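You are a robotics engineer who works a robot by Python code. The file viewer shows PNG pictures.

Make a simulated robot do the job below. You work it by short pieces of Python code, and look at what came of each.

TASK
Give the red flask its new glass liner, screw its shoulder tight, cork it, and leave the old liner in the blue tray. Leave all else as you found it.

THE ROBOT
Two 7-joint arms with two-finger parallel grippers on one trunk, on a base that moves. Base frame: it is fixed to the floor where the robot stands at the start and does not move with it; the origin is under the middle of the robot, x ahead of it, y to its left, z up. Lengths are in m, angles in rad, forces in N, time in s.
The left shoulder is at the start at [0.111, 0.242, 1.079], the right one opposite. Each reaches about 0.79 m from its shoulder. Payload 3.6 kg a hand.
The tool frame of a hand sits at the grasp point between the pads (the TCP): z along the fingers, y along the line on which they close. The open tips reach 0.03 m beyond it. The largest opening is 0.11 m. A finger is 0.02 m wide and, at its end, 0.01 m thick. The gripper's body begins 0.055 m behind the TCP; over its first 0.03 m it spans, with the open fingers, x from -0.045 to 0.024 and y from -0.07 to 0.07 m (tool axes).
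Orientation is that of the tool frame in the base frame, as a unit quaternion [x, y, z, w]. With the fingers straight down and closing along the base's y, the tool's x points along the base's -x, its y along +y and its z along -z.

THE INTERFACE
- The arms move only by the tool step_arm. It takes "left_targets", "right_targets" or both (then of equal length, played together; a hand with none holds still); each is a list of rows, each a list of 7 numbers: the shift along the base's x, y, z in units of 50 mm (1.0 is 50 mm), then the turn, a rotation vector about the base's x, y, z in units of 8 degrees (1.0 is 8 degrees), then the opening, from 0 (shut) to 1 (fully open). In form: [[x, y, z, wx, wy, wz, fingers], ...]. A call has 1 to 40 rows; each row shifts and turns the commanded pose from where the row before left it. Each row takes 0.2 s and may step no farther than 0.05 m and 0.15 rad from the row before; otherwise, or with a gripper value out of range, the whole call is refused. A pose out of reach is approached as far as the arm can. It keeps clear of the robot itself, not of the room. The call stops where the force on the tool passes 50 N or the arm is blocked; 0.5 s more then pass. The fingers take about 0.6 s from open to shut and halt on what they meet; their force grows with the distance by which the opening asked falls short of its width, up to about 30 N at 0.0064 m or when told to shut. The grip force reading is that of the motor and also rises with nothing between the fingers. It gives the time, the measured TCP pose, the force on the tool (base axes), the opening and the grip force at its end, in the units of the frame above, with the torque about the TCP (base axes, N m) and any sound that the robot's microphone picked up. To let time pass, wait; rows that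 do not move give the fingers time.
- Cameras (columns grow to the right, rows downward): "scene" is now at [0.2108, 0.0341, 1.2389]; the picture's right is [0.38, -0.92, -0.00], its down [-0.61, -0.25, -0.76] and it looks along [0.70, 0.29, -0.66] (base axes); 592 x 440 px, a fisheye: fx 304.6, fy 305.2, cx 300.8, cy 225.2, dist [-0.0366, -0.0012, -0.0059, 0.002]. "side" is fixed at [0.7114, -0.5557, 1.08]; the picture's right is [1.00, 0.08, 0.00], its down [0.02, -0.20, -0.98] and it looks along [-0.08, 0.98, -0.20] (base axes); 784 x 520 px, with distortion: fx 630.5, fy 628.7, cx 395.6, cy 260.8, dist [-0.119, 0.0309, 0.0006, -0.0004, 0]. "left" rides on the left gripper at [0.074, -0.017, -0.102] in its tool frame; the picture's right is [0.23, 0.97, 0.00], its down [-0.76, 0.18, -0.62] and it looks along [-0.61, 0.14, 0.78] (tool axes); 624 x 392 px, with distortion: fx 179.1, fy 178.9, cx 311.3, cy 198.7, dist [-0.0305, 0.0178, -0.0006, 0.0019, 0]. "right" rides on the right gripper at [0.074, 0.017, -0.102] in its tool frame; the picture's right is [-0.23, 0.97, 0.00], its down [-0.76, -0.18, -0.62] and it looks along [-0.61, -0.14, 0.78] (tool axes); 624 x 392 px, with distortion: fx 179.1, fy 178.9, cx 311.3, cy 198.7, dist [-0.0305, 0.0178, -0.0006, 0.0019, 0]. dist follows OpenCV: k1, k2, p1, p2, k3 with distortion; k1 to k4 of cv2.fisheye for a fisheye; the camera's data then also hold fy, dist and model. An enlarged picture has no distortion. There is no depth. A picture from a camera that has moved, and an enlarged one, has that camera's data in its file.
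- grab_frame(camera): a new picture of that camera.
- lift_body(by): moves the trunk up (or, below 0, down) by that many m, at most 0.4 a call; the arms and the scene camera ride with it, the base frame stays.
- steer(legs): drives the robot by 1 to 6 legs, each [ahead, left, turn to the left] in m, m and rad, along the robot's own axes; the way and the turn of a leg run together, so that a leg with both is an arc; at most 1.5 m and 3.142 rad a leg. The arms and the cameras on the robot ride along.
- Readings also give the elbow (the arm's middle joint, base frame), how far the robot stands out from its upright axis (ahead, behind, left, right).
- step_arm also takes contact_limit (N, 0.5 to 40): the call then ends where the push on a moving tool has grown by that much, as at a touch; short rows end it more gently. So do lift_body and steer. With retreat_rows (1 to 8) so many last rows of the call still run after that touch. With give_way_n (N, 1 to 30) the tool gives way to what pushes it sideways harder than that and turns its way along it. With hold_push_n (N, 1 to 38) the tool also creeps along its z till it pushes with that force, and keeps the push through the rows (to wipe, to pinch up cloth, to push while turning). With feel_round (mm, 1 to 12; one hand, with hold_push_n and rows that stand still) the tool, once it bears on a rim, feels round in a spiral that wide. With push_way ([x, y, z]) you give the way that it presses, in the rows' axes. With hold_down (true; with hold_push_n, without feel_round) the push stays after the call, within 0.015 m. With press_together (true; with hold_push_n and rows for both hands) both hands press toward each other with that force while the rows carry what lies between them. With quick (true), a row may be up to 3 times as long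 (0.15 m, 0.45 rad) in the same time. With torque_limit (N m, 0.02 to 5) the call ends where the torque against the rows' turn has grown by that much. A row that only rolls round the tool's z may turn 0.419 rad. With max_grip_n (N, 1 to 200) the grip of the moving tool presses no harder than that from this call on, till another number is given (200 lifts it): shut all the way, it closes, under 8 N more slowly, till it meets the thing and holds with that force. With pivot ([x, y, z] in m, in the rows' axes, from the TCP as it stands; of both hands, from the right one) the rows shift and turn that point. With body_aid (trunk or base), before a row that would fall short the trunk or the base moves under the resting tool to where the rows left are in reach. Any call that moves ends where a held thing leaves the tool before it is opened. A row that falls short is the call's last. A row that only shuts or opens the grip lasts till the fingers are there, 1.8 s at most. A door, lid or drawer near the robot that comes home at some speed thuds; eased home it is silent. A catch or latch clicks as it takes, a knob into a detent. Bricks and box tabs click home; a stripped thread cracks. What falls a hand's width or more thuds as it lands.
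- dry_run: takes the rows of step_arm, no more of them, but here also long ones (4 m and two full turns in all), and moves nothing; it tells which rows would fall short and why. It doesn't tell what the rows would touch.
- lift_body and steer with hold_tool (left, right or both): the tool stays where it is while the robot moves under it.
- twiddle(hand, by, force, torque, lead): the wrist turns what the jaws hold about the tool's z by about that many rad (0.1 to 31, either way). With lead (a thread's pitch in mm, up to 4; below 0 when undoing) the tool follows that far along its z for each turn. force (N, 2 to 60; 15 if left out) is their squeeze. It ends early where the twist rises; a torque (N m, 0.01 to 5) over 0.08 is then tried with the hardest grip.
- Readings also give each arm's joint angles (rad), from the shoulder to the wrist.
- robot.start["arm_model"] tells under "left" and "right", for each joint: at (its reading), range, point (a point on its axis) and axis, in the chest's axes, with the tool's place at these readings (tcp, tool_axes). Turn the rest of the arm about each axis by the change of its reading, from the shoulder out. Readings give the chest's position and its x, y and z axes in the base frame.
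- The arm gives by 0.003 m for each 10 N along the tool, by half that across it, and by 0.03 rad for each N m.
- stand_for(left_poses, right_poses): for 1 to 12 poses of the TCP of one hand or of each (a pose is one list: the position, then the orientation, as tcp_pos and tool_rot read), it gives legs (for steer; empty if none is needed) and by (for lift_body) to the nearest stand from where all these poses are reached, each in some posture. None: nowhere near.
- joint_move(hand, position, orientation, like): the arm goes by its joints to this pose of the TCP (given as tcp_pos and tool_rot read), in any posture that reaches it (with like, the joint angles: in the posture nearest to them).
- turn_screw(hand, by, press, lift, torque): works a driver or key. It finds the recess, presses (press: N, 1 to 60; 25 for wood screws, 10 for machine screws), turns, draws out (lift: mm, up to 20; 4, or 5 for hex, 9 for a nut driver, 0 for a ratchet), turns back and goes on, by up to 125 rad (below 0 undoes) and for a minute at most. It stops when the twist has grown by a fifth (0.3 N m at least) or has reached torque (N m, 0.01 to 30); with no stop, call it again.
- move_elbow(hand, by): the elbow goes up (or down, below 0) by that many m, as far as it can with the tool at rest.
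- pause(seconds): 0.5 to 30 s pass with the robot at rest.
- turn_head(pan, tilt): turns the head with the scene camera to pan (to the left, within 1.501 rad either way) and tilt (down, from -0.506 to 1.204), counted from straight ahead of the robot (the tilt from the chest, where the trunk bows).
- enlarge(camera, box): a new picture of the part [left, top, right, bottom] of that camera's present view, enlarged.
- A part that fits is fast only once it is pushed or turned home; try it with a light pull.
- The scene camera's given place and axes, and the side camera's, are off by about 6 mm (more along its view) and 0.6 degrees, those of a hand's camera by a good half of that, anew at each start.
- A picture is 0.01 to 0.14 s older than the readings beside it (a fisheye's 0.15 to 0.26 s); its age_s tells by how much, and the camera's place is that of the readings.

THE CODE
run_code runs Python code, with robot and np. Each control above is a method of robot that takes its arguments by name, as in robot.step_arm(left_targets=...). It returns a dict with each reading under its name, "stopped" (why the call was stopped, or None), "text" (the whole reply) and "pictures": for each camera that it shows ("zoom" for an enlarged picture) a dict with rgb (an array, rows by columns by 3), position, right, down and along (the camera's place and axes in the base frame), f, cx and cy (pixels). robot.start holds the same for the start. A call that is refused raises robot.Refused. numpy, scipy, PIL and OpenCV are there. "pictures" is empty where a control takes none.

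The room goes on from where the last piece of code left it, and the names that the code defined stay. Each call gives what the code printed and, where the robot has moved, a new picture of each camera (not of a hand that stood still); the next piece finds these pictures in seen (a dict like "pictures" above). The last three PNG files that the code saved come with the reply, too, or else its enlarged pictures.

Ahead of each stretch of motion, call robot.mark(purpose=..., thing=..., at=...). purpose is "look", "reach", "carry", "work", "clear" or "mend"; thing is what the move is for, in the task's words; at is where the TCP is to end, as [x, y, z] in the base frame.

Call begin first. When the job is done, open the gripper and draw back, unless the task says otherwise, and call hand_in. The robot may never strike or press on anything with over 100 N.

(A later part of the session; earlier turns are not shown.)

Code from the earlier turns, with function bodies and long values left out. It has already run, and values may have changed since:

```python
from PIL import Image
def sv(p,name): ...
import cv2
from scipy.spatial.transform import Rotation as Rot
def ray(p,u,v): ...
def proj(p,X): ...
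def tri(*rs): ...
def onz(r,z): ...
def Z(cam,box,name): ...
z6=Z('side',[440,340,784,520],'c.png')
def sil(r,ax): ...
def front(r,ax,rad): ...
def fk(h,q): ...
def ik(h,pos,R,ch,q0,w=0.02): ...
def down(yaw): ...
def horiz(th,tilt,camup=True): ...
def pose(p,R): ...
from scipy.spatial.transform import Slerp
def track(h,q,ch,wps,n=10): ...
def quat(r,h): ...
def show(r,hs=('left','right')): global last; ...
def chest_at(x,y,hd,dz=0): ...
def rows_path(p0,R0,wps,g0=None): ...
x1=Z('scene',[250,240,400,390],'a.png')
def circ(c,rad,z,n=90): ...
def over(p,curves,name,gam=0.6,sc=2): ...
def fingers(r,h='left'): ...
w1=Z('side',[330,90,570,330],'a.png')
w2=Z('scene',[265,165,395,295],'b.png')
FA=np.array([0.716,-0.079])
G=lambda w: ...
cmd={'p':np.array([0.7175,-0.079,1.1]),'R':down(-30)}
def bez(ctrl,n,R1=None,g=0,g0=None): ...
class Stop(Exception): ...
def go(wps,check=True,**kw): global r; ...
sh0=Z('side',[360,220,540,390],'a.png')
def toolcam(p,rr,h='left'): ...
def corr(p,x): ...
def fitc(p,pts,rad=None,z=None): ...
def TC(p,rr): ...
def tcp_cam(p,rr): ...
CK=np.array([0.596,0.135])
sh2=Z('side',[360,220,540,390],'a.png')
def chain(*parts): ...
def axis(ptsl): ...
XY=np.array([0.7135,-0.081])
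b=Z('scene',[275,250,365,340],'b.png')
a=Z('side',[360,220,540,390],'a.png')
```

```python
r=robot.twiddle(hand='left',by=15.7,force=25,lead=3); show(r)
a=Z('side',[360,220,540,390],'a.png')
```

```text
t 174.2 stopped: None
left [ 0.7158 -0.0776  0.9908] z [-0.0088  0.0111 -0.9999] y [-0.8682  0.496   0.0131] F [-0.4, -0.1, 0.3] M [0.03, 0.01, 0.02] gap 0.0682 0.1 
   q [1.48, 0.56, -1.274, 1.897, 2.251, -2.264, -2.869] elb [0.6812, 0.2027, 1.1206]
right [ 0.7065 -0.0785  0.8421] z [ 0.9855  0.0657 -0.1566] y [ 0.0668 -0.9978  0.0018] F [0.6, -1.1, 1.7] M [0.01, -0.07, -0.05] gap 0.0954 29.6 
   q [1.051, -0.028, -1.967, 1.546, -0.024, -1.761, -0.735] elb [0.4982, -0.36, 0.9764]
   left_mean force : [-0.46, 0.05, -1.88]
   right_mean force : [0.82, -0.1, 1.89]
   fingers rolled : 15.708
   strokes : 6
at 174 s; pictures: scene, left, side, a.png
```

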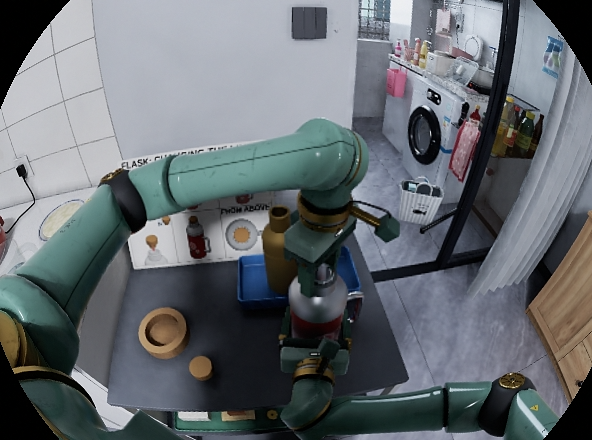

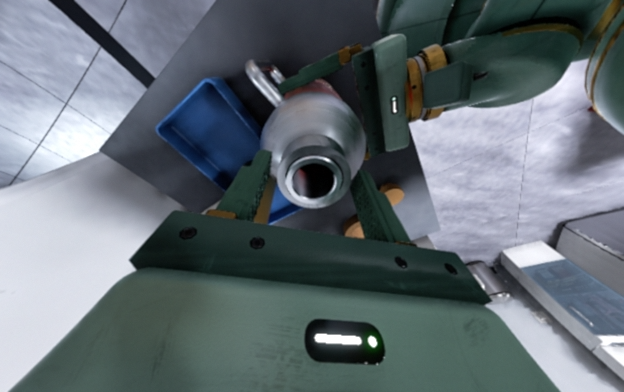

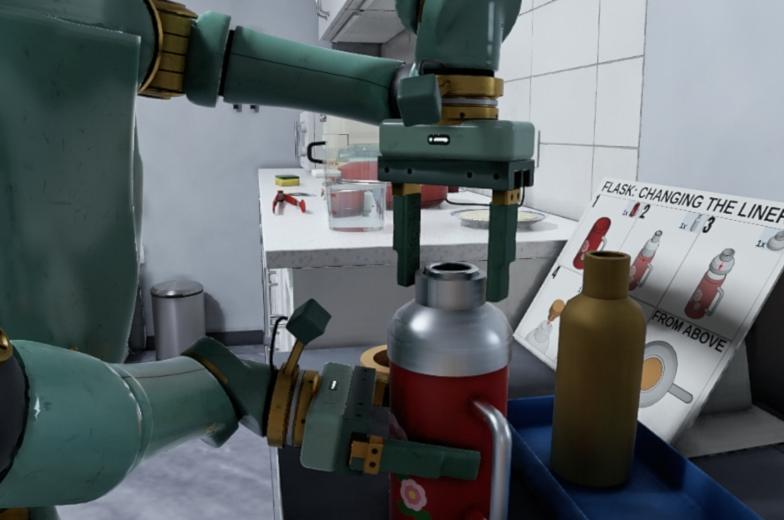

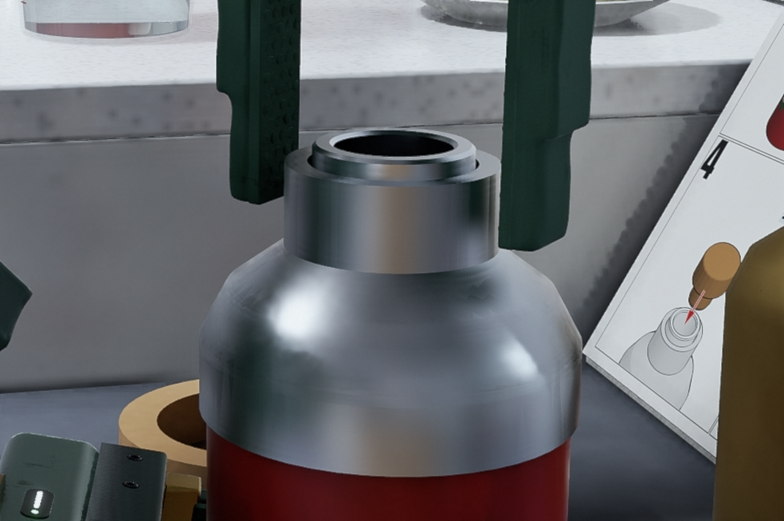

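```python
cmd['p']=np.array([0.7161,-0.0778,0.9908]);cmd['R']=quat(r,'left')
P=np.array([0.716,-0.0787,0.9865])
go([(P,down(-295),G(0.068),2),(P,down(-185),G(0.068),5),(P,down(-75),G(0.068),5)])
go([(P,None,0,1)],max_grip_n=200)
rows=rows_path(cmd['p'],cmd['R'],[(P-[0,0,0.0005],down(-135),0,6),(P-[0,0,0.0012],down(-225),0,26)])
r=robot.step_arm(left_targets=rows,torque_limit=0.7); show(r)
yaw=lambda r: float(np.degrees(np.arctan2(-quat(r,'left').as_matrix()[0,1],quat(r,'left').as_matrix()[1,1])))
print(yaw(r))
a=Z('side',[360,220,540,390],'a.png')
```

```text
t 177.1 stopped: None
left [ 0.7184 -0.079   0.9863] z [-0.0072  0.0005 -1.    ] y [ 0.9654  0.2607 -0.0068] F [0.1, 0.0, -0.4] M [0.0, -0.01, 0.02] gap 0.0682 0.0 
   q [2.018, 0.545, -1.944, 1.897, 2.203, -1.538, 0.679] elb [0.6779, 0.1992, 1.2516]
   left joints allow a turn about the tool's z of : [4.363, -2.793]
   right [0.7064, -0.0784, 0.8421] [0.9, -1.6, 1.1] [0.02, 0.0, 0.02] 0.0954
t 178.0 stopped: None
left [ 0.7165 -0.0785  0.9849] z [-0.006   0.0021 -1.    ] y [ 0.9654  0.2608 -0.0052] F [-1.2, 0.5, 0.8] M [-0.01, 0.01, -0.04] gap 0.055 29.8 
   q [2.016, 0.543, -1.944, 1.897, 2.203, -1.538, 0.681] elb [0.6779, 0.1992, 1.2516]
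   left_mean force : [-0.22, 0.55, 0.0]
   right_mean force : [0.63, -0.8, 1.37]
   left joints allow a turn about the tool's z of : [4.363, -2.793]
   right [0.7064, -0.0784, 0.8421] [0.3, -1.2, 0.7] [0.03, -0.05, 0.0] 0.0954
t 184.4 stopped: stopped in row 21 (left hand): the torque grew by the amount asked; the commanded pose is now the measured one
left [ 0.7163 -0.0788  0.9845] z [ 0.004   0.0019 -1.    ] y [-0.052  -0.9986 -0.0021] F [1.3, 2.3, 0.9] M [-0.04, -0.05, -0.25] gap 0.0534 25.8 
   q [1.744, 0.593, -1.614, 1.908, 2.168, -1.866, -1.031] elb [0.6842, 0.2067, 1.1846]
right [ 0.7066 -0.0782  0.8421] z [ 0.9863  0.0518 -0.1566] y [ 0.0525 -0.9986  0.0001] F [-1.9, -2.2, 2.7] M [-0.05, -0.06, 0.15] gap 0.0954 30.5 
   q [1.04, -0.033, -1.958, 1.539, -0.021, -1.773, -0.733] elb [0.4958, -0.3596, 0.9737]
   left joints allow a turn about the tool's z of : [2.443, -4.712]
   stopped in row 21 (left hand) : the torque grew by the amount asked; the commanded pose is now the measured one
177.0215281911624
at 184 s; pictures: scene, left, side, a.png
```

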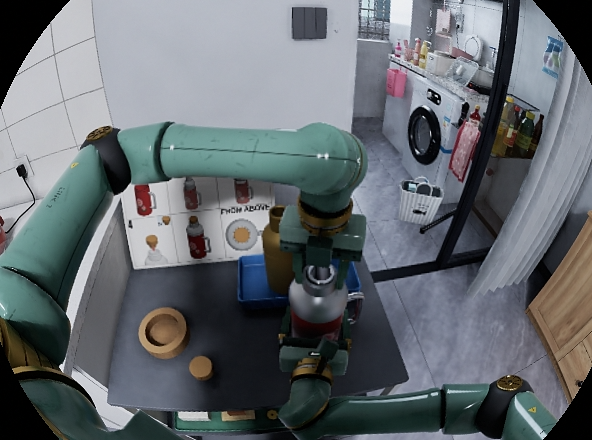

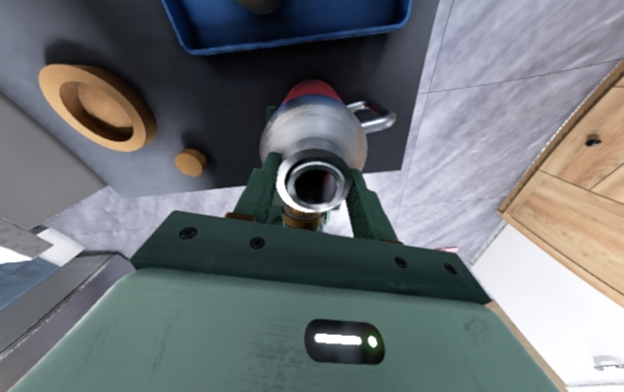

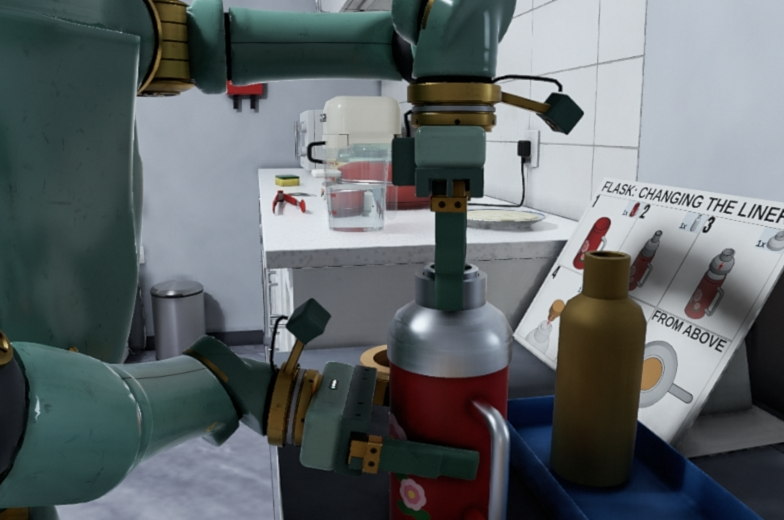

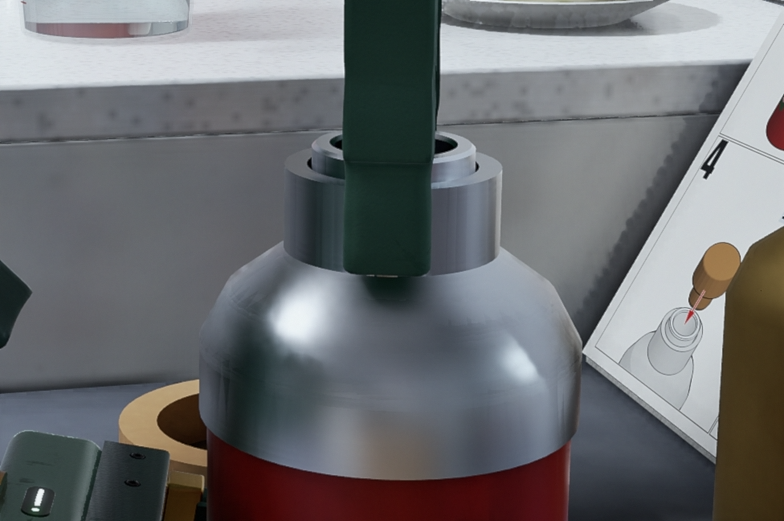

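```python
hb=robot.enlarge(camera='side',box=[420,385,530,470])['pictures']['zoom']
rows=[[0,0,0,0,0,-1.5/8,0]]*14
r=robot.step_arm(left_targets=rows,torque_limit=1.25); show(r); print(yaw(r))
a=Z('side',[360,220,540,390],'a.png'); sv(hb,'b.png'); hc=Z('side',[420,385,530,470],'c.png')
```

```text
t 188.3 stopped: None
left [ 0.7166 -0.0791  0.9845] z [-0.0008 -0.0039 -1.    ] y [-0.3824 -0.924   0.0039] F [0.0, -0.8, 1.0] M [-0.01, 0.01, 0.57] gap 0.0548 29.4 
   q [1.695, 0.597, -1.553, 1.906, 2.169, -1.922, -1.349] elb [0.6849, 0.2103, 1.1716]
right [ 0.7071 -0.0787  0.8427] z [ 0.9872  0.0236 -0.1579] y [ 0.0243 -0.9997  0.0023] F [-0.6, 0.9, 1.7] M [-0.09, -0.02, -0.71] gap 0.0954 29.8 
   q [1.025, -0.044, -1.943, 1.524, -0.014, -1.798, -0.735] elb [0.4942, -0.3552, 0.9699]
   left joints allow a turn about the tool's z of : [2.094, -5.061]
157.5148609727756
at 188 s; pictures: scene, left, side, a.png, b.png, c.png
```

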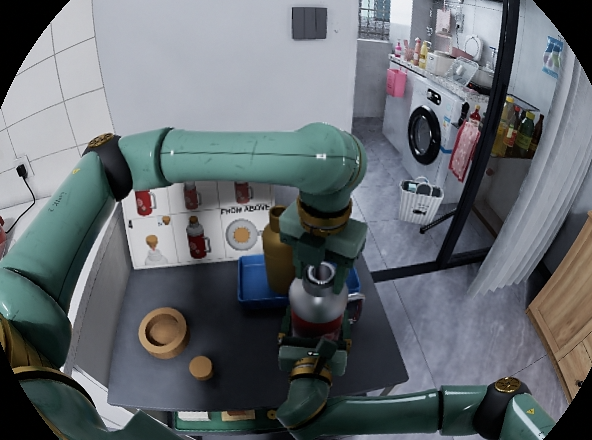

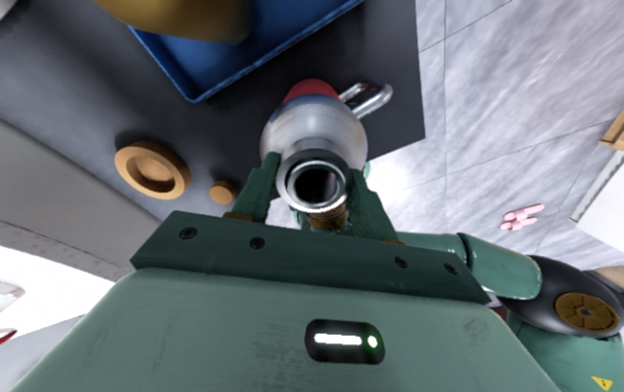

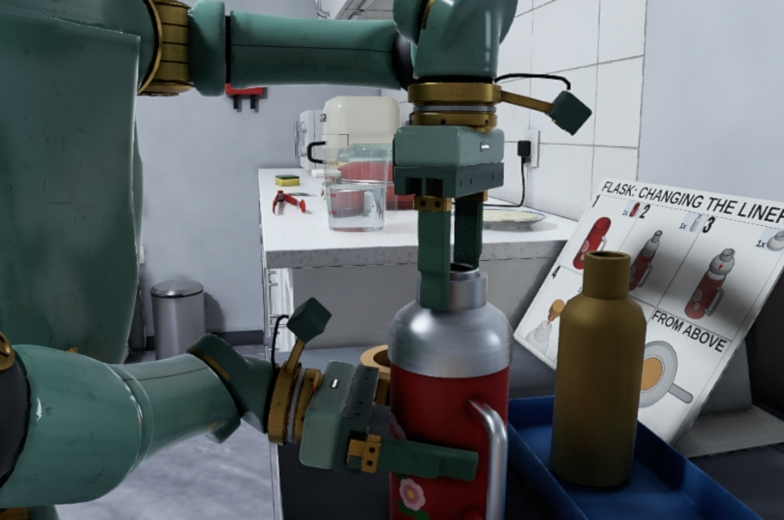

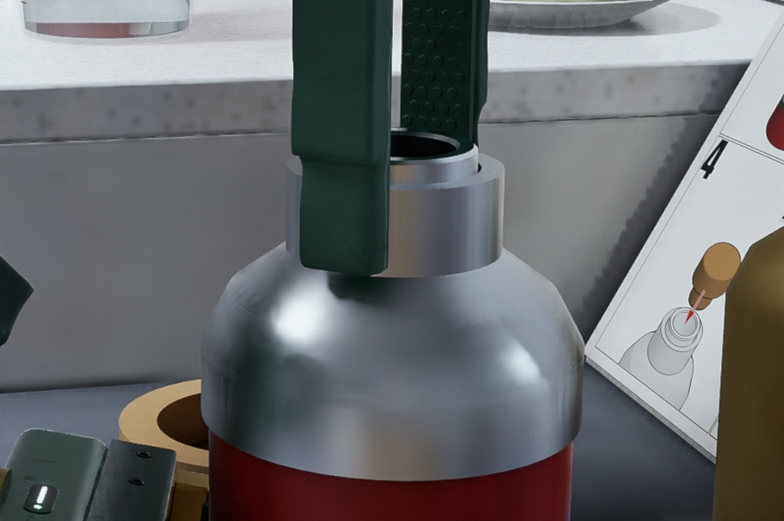

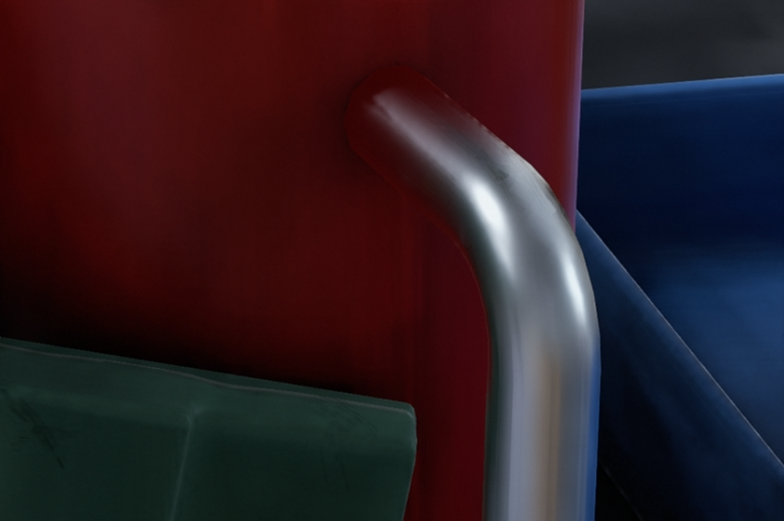

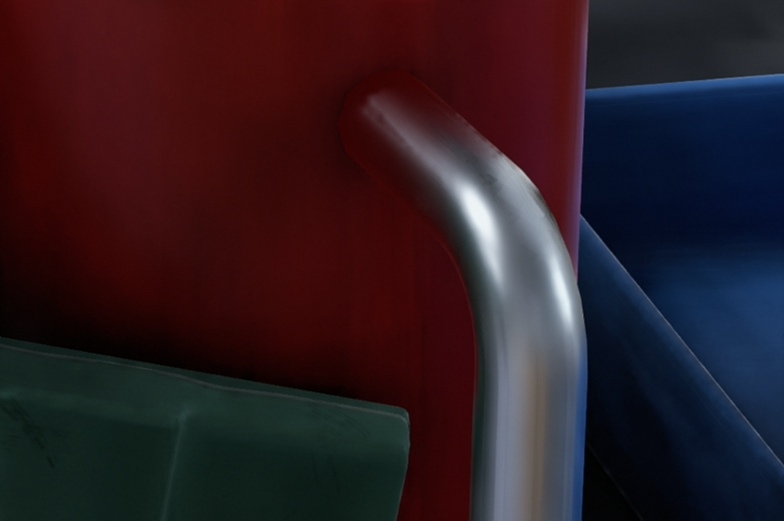

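```python
import os; print(os.listdir('.'))
now=robot.enlarge(camera='side',box=[440,340,784,520])['pictures']['zoom']
def edge(p,cols,v0,v1):
    im=np.asarray(p['rgb']).astype(float); out=[]
    for u in cols:
        s=im[v0:v1,u-1:u+2].mean(1); c=(s[:,1]+s[:,2])/2
        k=int(np.argmin(np.diff(c)[5:-6]))+5; hi=c[k-3]; lo=c[k+4]
        out.append(v0+k-3+np.sum((c[k-3:k+5]-lo)/(hi-lo))-0.5)
    return np.array(out)
print('start',edge(z6,range(5,60,8),150,190).mean(),'now',edge(now,range(5,60,8),150,190).mean())
print('sh0',edge(sh0,range(360,420,8),460,500).mean(),'now',edge(a,range(362,422,8),460,500).mean(),'half turn',edge(sh2,range(360,420,8),455,495).mean())
Image.fromarray(np.hstack([cv2.resize(np.asarray(p['rgb'])[130:300,0:170],None,fx=4,fy=4,interpolation=cv2.INTER_CUBIC) for p in (z6,now)])).save('a.png')
print(r['text'][-400:])
```

```text
['now.json', '.link', '.new', 'a.png', '.mark', 'c.png', '.shown', 'd.png', 'printed.txt', 'pics', 'b.png']
start 170.48084409300512 now 171.28825869972874
sh0 479.090558444322 now 479.96478138472753 half turn 472.856068955747
5]
right_elbow: [0.4942, -0.3552, 0.9699]
left joints allow a turn about the tool's z of: [2.094, -5.061]
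trunk travel left (down, up): [-0.296, 0.467]
robot x, y, heading: [0.2473, -0.0821, -0.254]
stands out: [0.554, 0.285, 0.452, 0.301]
chest position: [0.302, -0.097, 1.1824]
chest axes: [[0.9566, -0.249, -0.1514], [0.2519, 0.9678, 0.0], [0.1465, -0.0381, 0.9885]]
head pan, tilt: [0.393, 0.714]
at 188 s; pictures: a.png
```

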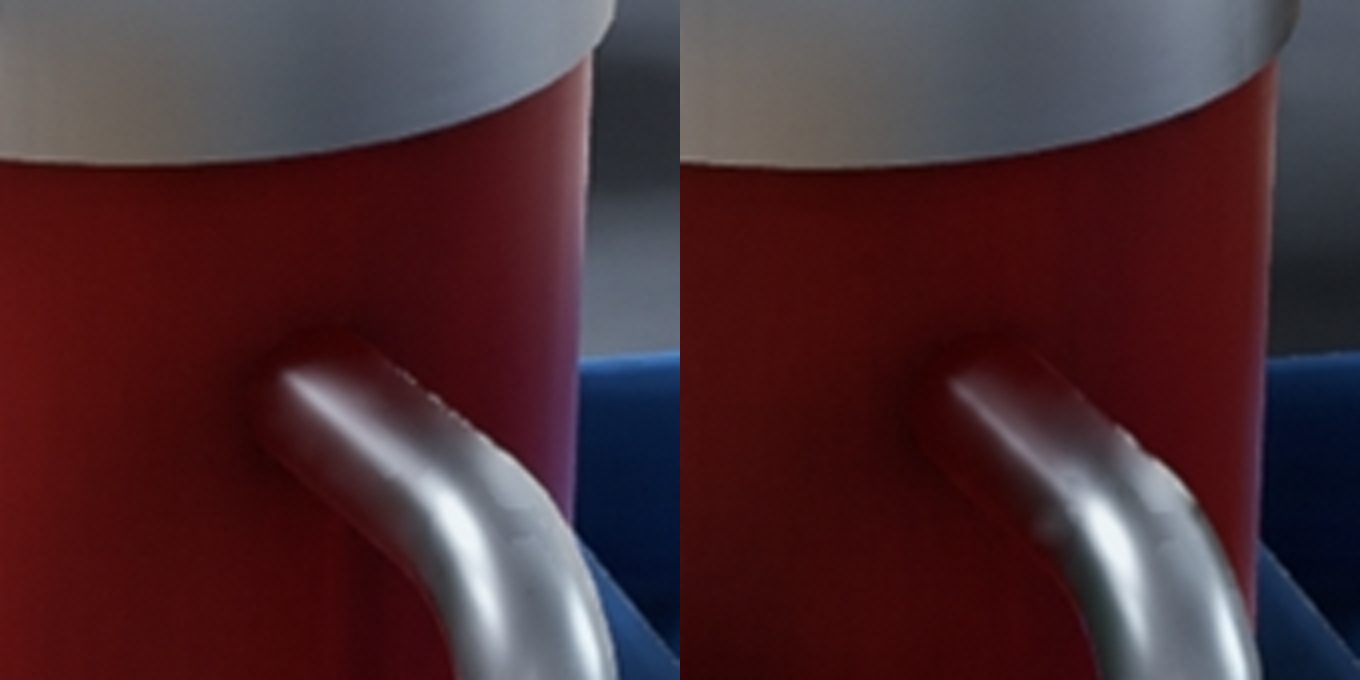

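```python
e0=robot.enlarge(camera='right',box=[240,85,360,160])['pictures']['zoom']
r=robot.step_arm(left_targets=[[0,0,0,0,0,-1.5/8,0]]*7,torque_limit=0.5); show(r); print(yaw(r))
e1=robot.enlarge(camera='right',box=[240,85,360,160])['pictures']['zoom']
a=Z('side',[360,220,540,390],'a.png');sv(e0,'b.png');sv(e1,'c.png')
print(edge(a,range(362,422,8),460,500).mean())
```

```text
t 190.0 stopped: None
left [ 0.7165 -0.0788  0.9847] z [ 0.0058 -0.0017 -1.    ] y [-0.5445 -0.8387 -0.0017] F [1.0, -1.8, 0.2] M [-0.04, 0.02, 0.6] gap 0.0533 25.9 
   q [1.67, 0.597, -1.524, 1.909, 2.168, -1.953, -1.515] elb [0.6847, 0.2088, 1.1665]
right [ 0.7074 -0.0786  0.8427] z [ 0.987   0.0306 -0.1579] y [ 0.0315 -0.9995  0.0032] F [0.5, 0.9, 2.3] M [-0.08, -0.02, -0.55] gap 0.0954 30.2 
   q [1.028, -0.042, -1.946, 1.525, -0.014, -1.792, -0.735] elb [0.4934, -0.355, 0.972]
   left joints allow a turn about the tool's z of : [1.92, -5.236]
147.00783225280026
479.36656641284617
at 190 s; pictures: scene, left, side, a.png, b.png, c.png
```

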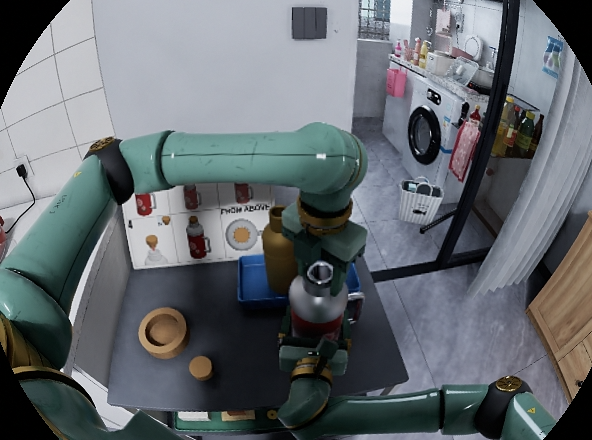

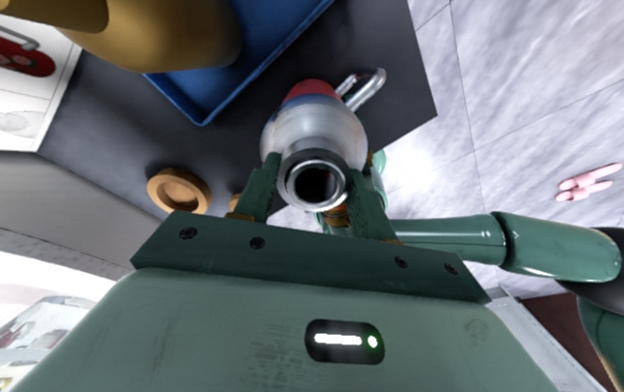

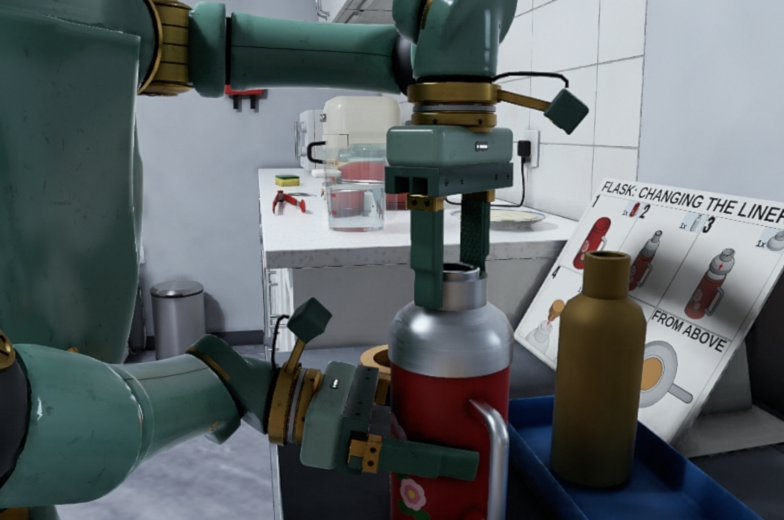

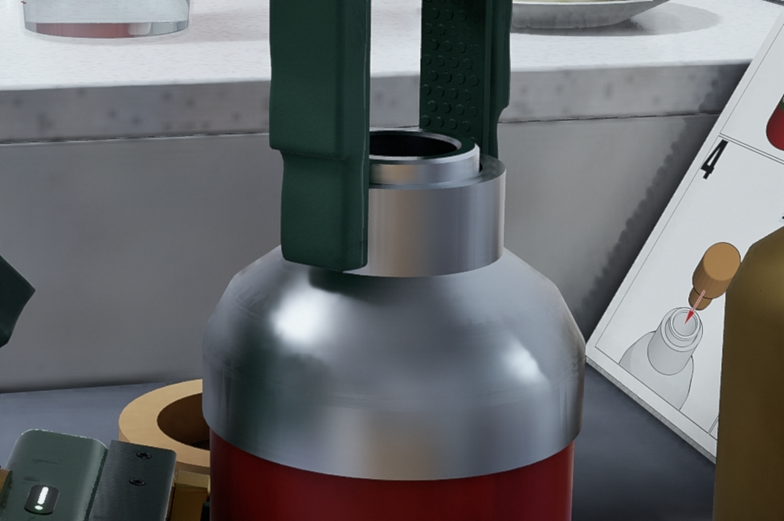

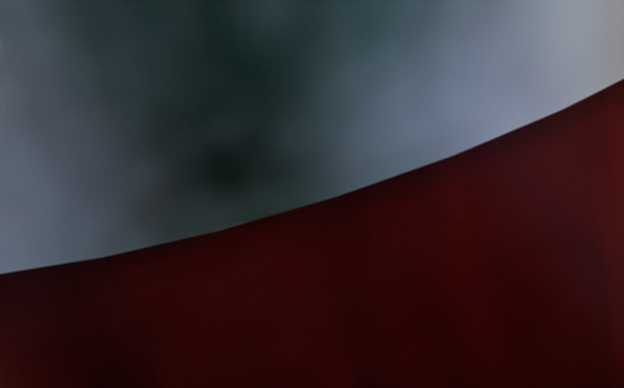

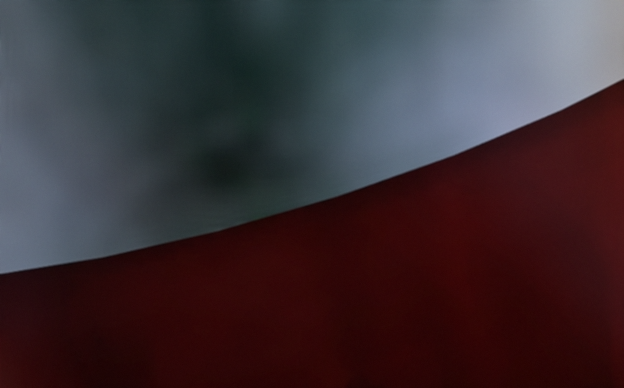

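```python
cmd['p']=np.array([0.7165,-0.0788,0.9846]);cmd['R']=Rot.from_euler('z',-1,degrees=True)*Slerp([0,1],Rot.concatenate([down(147),quat(r,'left')]))(0.6)
robot.mark(purpose='clear',thing='shoulder',at=[*FA,1.025])
go([(cmd['p'].copy(),None,G(0.074),1)])
robot.mark(purpose='reach',thing='cork',at=[*CK,0.799])
w=chain([([*FA,1.025],None,G(0.074),3)],lambda:bez([[0.716,-0.07,1.08],[0.69,0.07,1.04],[0.62,0.11,0.90],[*CK,0.835]],21,R1=down(-65),g=G(0.072)),[([*CK,0.799],None,G(0.07),3)])
go(w)
c1=Z('left',[250,120,380,215],'c.png');a=Z('side',[370,250,530,400],'a.png');b=Z('scene',[275,250,365,340],'b.png')
```

```text
t 190.5 stopped: None
left [ 0.7168 -0.0788  0.9842] z [ 0.0038 -0.0012 -1.    ] y [-0.5551 -0.8318 -0.0012] F [0.2, -0.3, 0.2] M [0.0, 0.01, -0.02] gap 0.0735 0.1 
   q [1.667, 0.597, -1.522, 1.908, 2.168, -1.955, -1.531] elb [0.6824, 0.2073, 1.1671]
   left_mean force : [0.36, -0.66, 0.23]
   right_mean force : [-0.23, -0.58, 2.64]
   left joints allow a turn about the tool's z of : [1.92, -5.236]
   right [0.7073, -0.0786, 0.8427] [0.1, -0.9, 2.1] [-0.07, -0.04, -0.07] 0.0954
t 196.3 stopped: None
left [0.5946 0.1363 0.7978] z [-0.0061  0.0016 -1.    ] y [ 0.9081  0.4187 -0.0049] F [-0.3, 0.0, -0.5] M [0.0, 0.0, 0.01] gap 0.0697 0.0 
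   q [1.415, 1.264, -2.059, 2.344, 1.281, -1.319, 0.749] elb [0.559, 0.3831, 1.1329]
   left joints allow a turn about the tool's z of : [3.84, -2.269]
   right [0.7072, -0.0786, 0.8427] [0.0, -0.6, 2.2] [-0.05, -0.08, -0.01] 0.0954
at 196 s; pictures: scene, left, side, c.png, a.png, b.png
```

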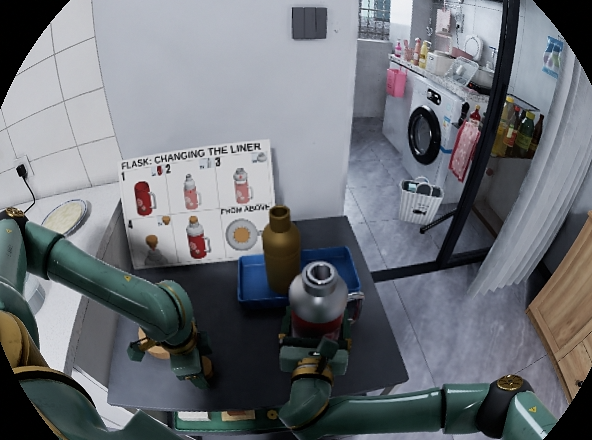

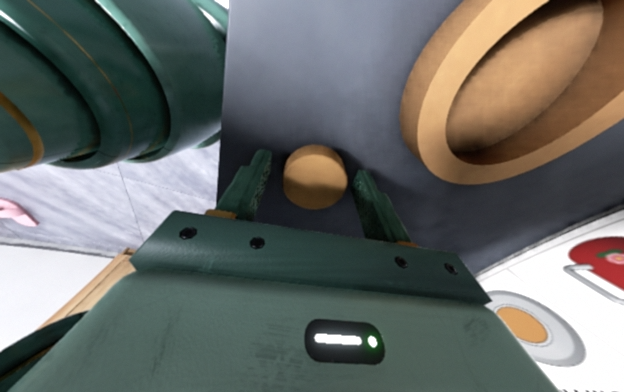

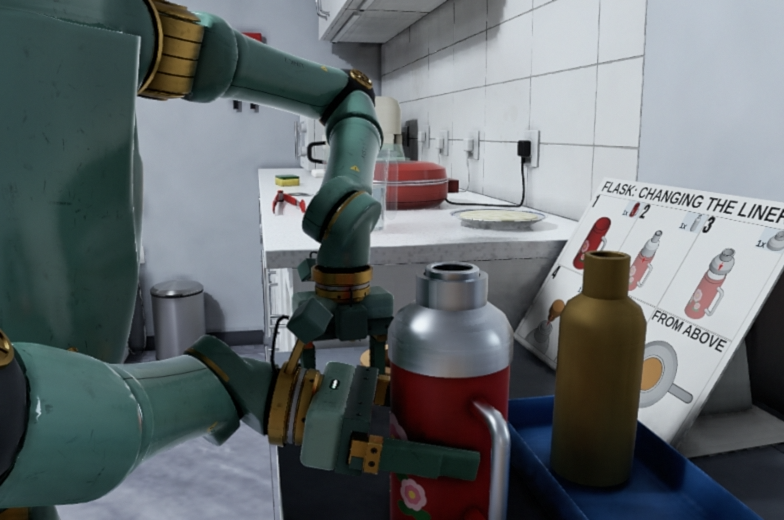

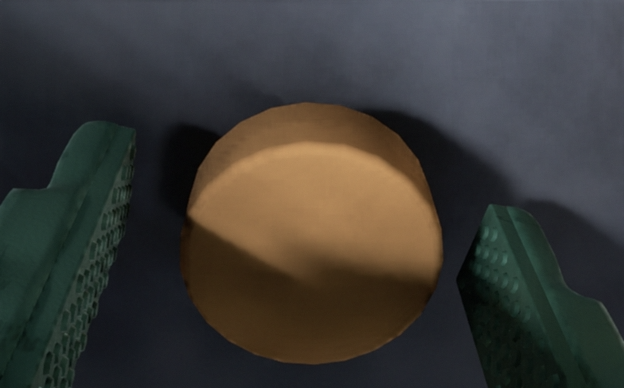

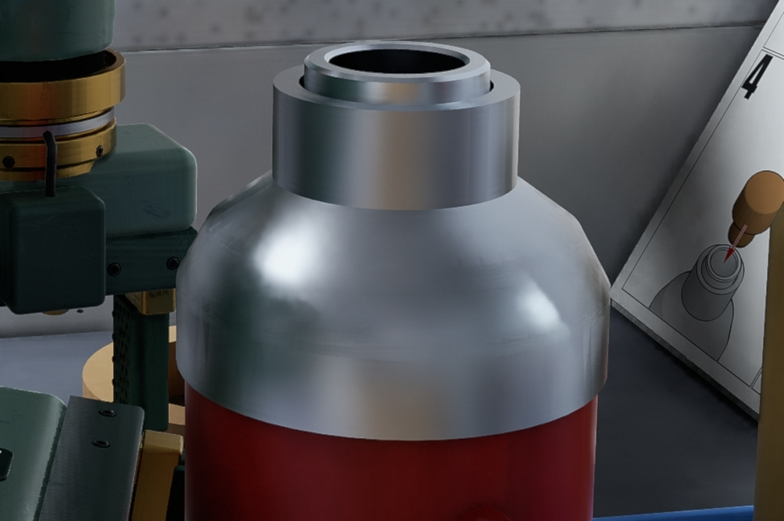

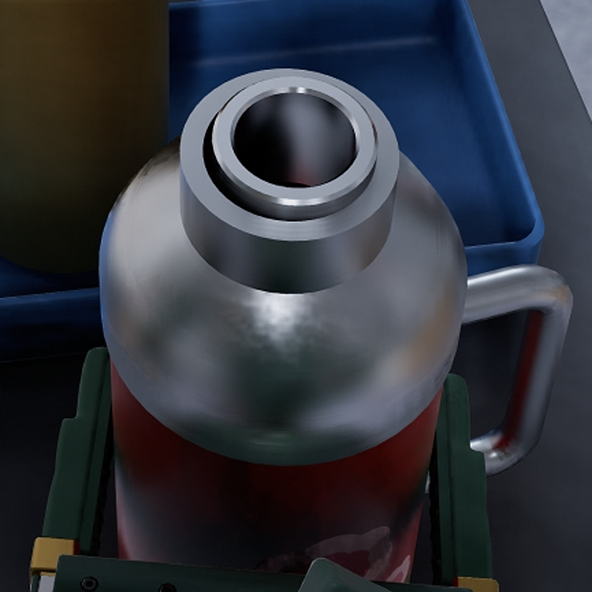

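```python
MA=axis([(a,305,68),(a,491,70),(b,212,140),(b,379,143)]);print(MA)
robot.mark(purpose='carry',thing='cork',at=[0.718,-0.0803,1.035])
go([([*CK,0.799],None,G(0.058),1),([*CK,0.799],None,0,1)])
XY=np.array([0.7185,-0.081])
w=chain([([*CK,0.825],None,0,2)],lambda:bez([[0.62,0.11,0.90],[0.685,0.07,1.06],[*XY,1.10],[*XY,1.036]],13,R1=down(-65)))
go(w)
a=Z('side',[390,195,520,295],'a.png');b=Z('scene',[285,232,355,302],'b.png');c2=Z('left',[250,120,380,215],'c.png')
```

```text
(array([ 0.7186, -0.0806]), [(np.float64(-0.0208), np.float64(0.9746)), (np.float64(0.0208), np.float64(0.975)), (np.float64(-0.021), np.float64(0.9804)), (np.float64(0.021), np.float64(0.9844))])
t 197.7 stopped: None
left [0.5947 0.1363 0.798 ] z [-0.0061  0.0016 -1.    ] y [ 0.9081  0.4187 -0.0049] F [0.0, 1.0, 0.9] M [0.0, 0.01, -0.01] gap 0.0469 30.1 
   q [1.415, 1.264, -2.058, 2.344, 1.285, -1.321, 0.747] elb [0.559, 0.3831, 1.1329]
   left_mean force : [-0.04, -0.01, 0.04]
   right_mean force : [-0.08, -0.77, 1.87]
   left joints allow a turn about the tool's z of : [3.84, -2.269]
   right [0.7072, -0.0786, 0.8427] [0.5, -0.8, 2.0] [-0.09, -0.01, -0.07] 0.0954
t 201.1 stopped: None
left [ 0.719  -0.0816  1.0352] z [-0.0061  0.0016 -1.    ] y [ 0.9081  0.4187 -0.0049] F [1.0, 0.5, 0.3] M [-0.01, -0.01, 0.02] gap 0.0469 29.7 
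   q [2.005, 0.567, -1.77, 1.874, 2.335, -1.759, 0.93] elb [0.6802, 0.203, 1.2521]
   left joints allow a turn about the tool's z of : [4.712, -2.618]
   right [0.7073, -0.0786, 0.8427] [-0.9, 0.6, 2.2] [-0.06, -0.01, -0.04] 0.0954
at 201 s; pictures: scene, left, side, a.png, b.png, c.png
```

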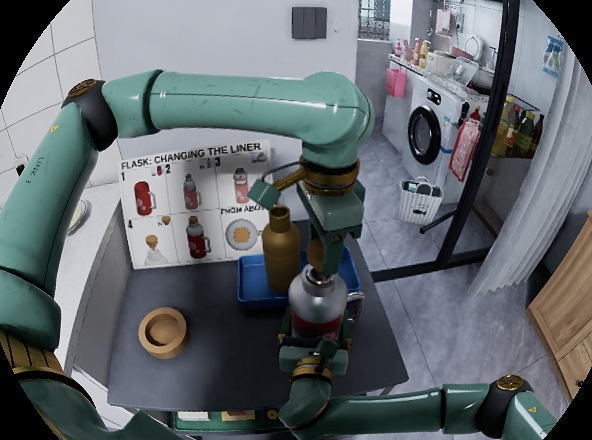

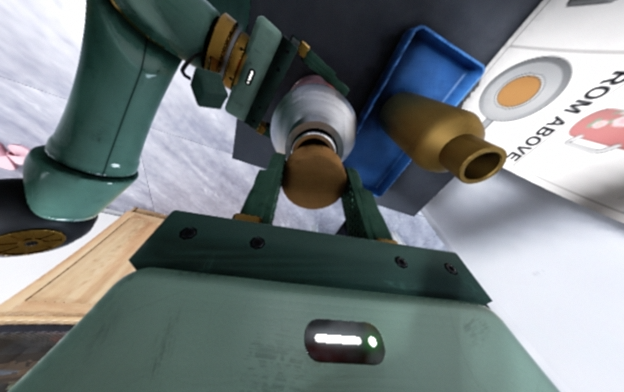

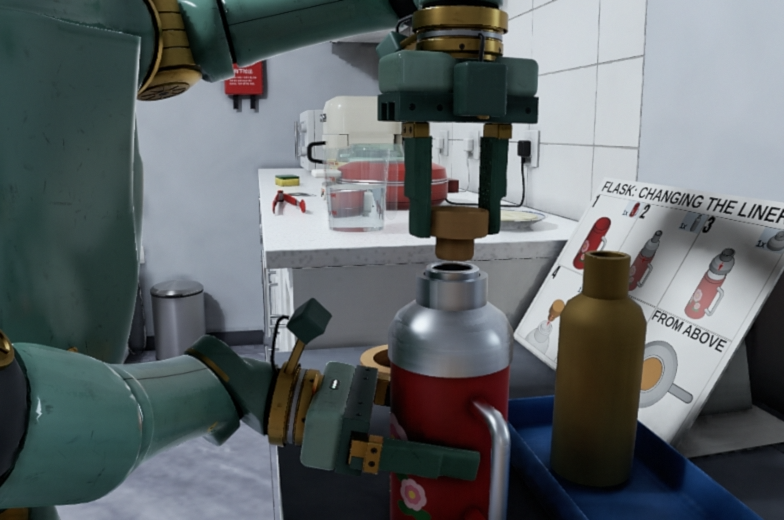

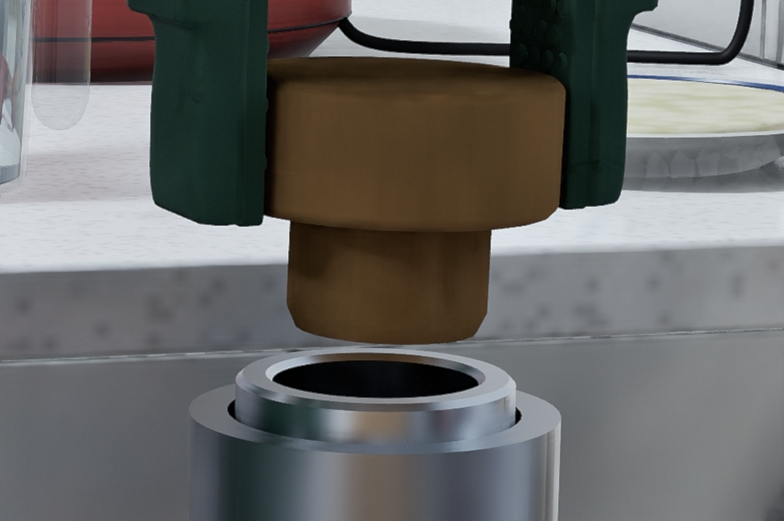

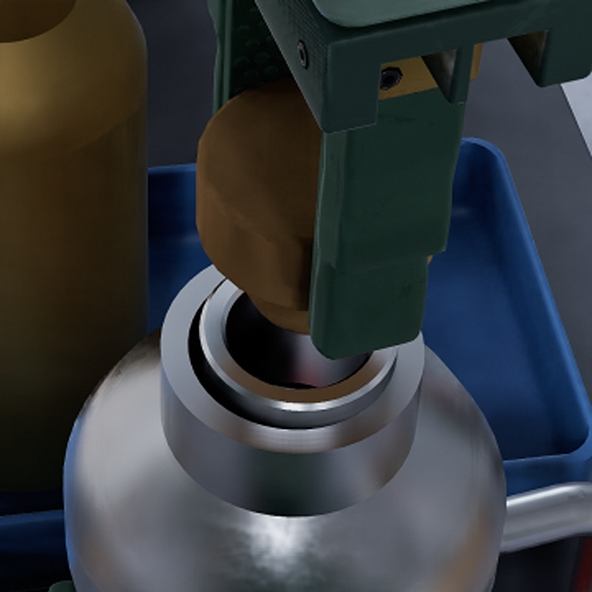

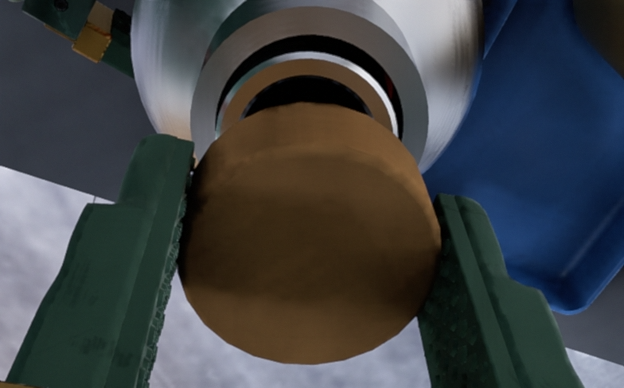

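```python
print('plug',axis([(a,287,300),(a,488,305),(b,196,190),(b,432,258)]))
print('mouth',axis([(a,235,385),(a,516,390),(b,199,325),(b,399,330)]))
for y in (-0.080,-0.081,-0.082,-0.083): print(y,sil(ray(b,196,175),[0.7202,y]),sil(ray(b,196,215),[0.7202,y]),sil(ray(b,199,325),[0.7186,y]))
over(b,[circ([0.7202,-0.082],0.024,1.0115),circ([0.7186,-0.0806],0.0208,0.982),circ([0.7202,-0.082],0.0148,0.998)],'b.png')
```

```text
plug (array([ 0.72 , -0.082]), [(np.float64(-0.0148), np.float64(0.9884)), (np.float64(0.0148), np.float64(0.9882)), (np.float64(-0.024), np.float64(1.0222)), (np.float64(0.024), np.float64(1.0079))])
mouth (array([ 0.7184, -0.0802]), [(np.float64(-0.0208), np.float64(0.9751)), (np.float64(0.0208), np.float64(0.9752)), (np.float64(-0.0208), np.float64(0.9827)), (np.float64(0.0208), np.float64(0.9861))])
-0.08 (np.float64(-0.0221152038586356), np.float64(1.026007671674163)) (np.float64(-0.021961390525397733), np.float64(1.0144815200945896)) (np.float64(-0.02070932763097774), np.float64(0.9824756160111361))
-0.081 (np.float64(-0.02310929926695949), np.float64(1.0261197015251051)) (np.float64(-0.022955540546080816), np.float64(1.0145971109904417)) (np.float64(-0.021703855615678634), np.float64(0.9825990001292632))
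-0.082 (np.float64(-0.024103394675283385), np.float64(1.0262317313760474)) (np.float64(-0.023949690566763895), np.float64(1.0147127018862938)) (np.float64(-0.02269838360037953), np.float64(0.9827223842473902))
-0.083 (np.float64(-0.025097490083607277), np.float64(1.0263437612269894)) (np.float64(-0.024943840587446975), np.float64(1.0148282927821457)) (np.float64(-0.023692911585080426), np.float64(0.9828457683655172))
at 201 s; pictures: b.png
```

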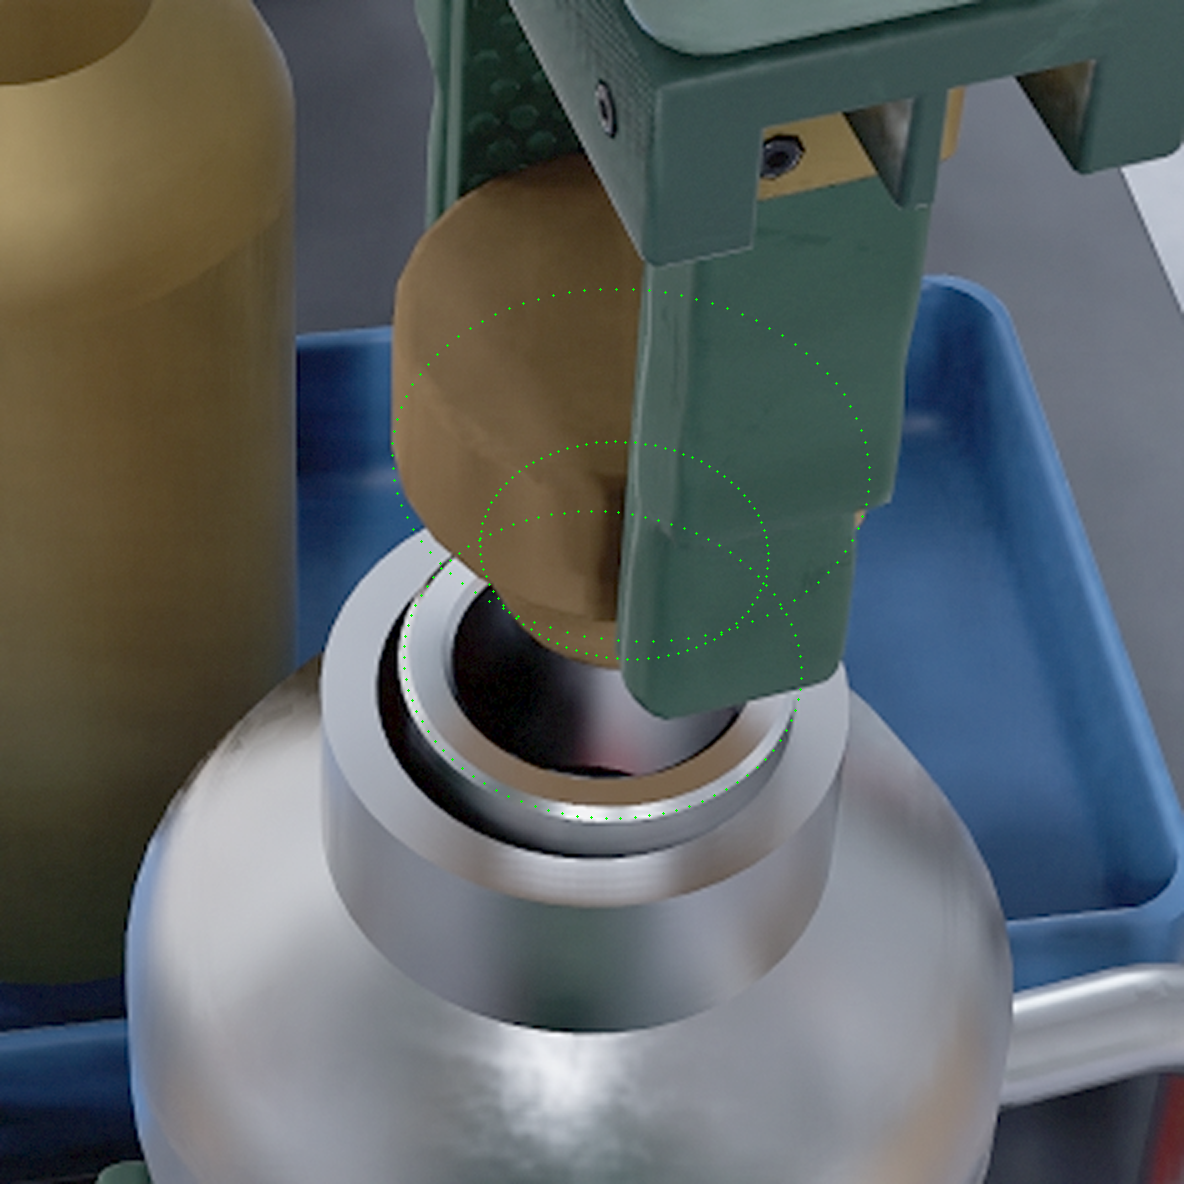

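```python
XY=np.array([0.7168,-0.0792])
robot.mark(purpose='work',thing='cork',at=[*XY,1.0105])
Rc=Rot.from_rotvec([0,-0.004,0])*down(-65)
go([([*XY,1.031],Rc,0,2),([*XY,1.002],None,0,12)],contact_limit=20)
a=Z('side',[390,195,520,295],'a.png');b=Z('side',[360,200,540,380],'b.png');c3=Z('left',[250,120,380,215],'c.png')
```

```text
t 204.3 stopped: None
left [ 0.7154 -0.0813  1.0098] z [ 0.0138  0.003  -0.9999] y [0.9076 0.4196 0.0138] F [-0.3, 3.5, 17.8] M [0.21, -0.21, 0.0] gap 0.0469 29.6 
   q [1.951, 0.572, -1.787, 1.904, 2.236, -1.716, 0.942] elb [0.6803, 0.2026, 1.2371]
   left joints allow a turn about the tool's z of : [4.538, -2.618]
   right [0.7072, -0.0786, 0.8427] [2.2, -1.7, 1.8] [-0.07, -0.01, -0.02] 0.0954
at 204 s; pictures: scene, left, side, a.png, b.png, c.png
```

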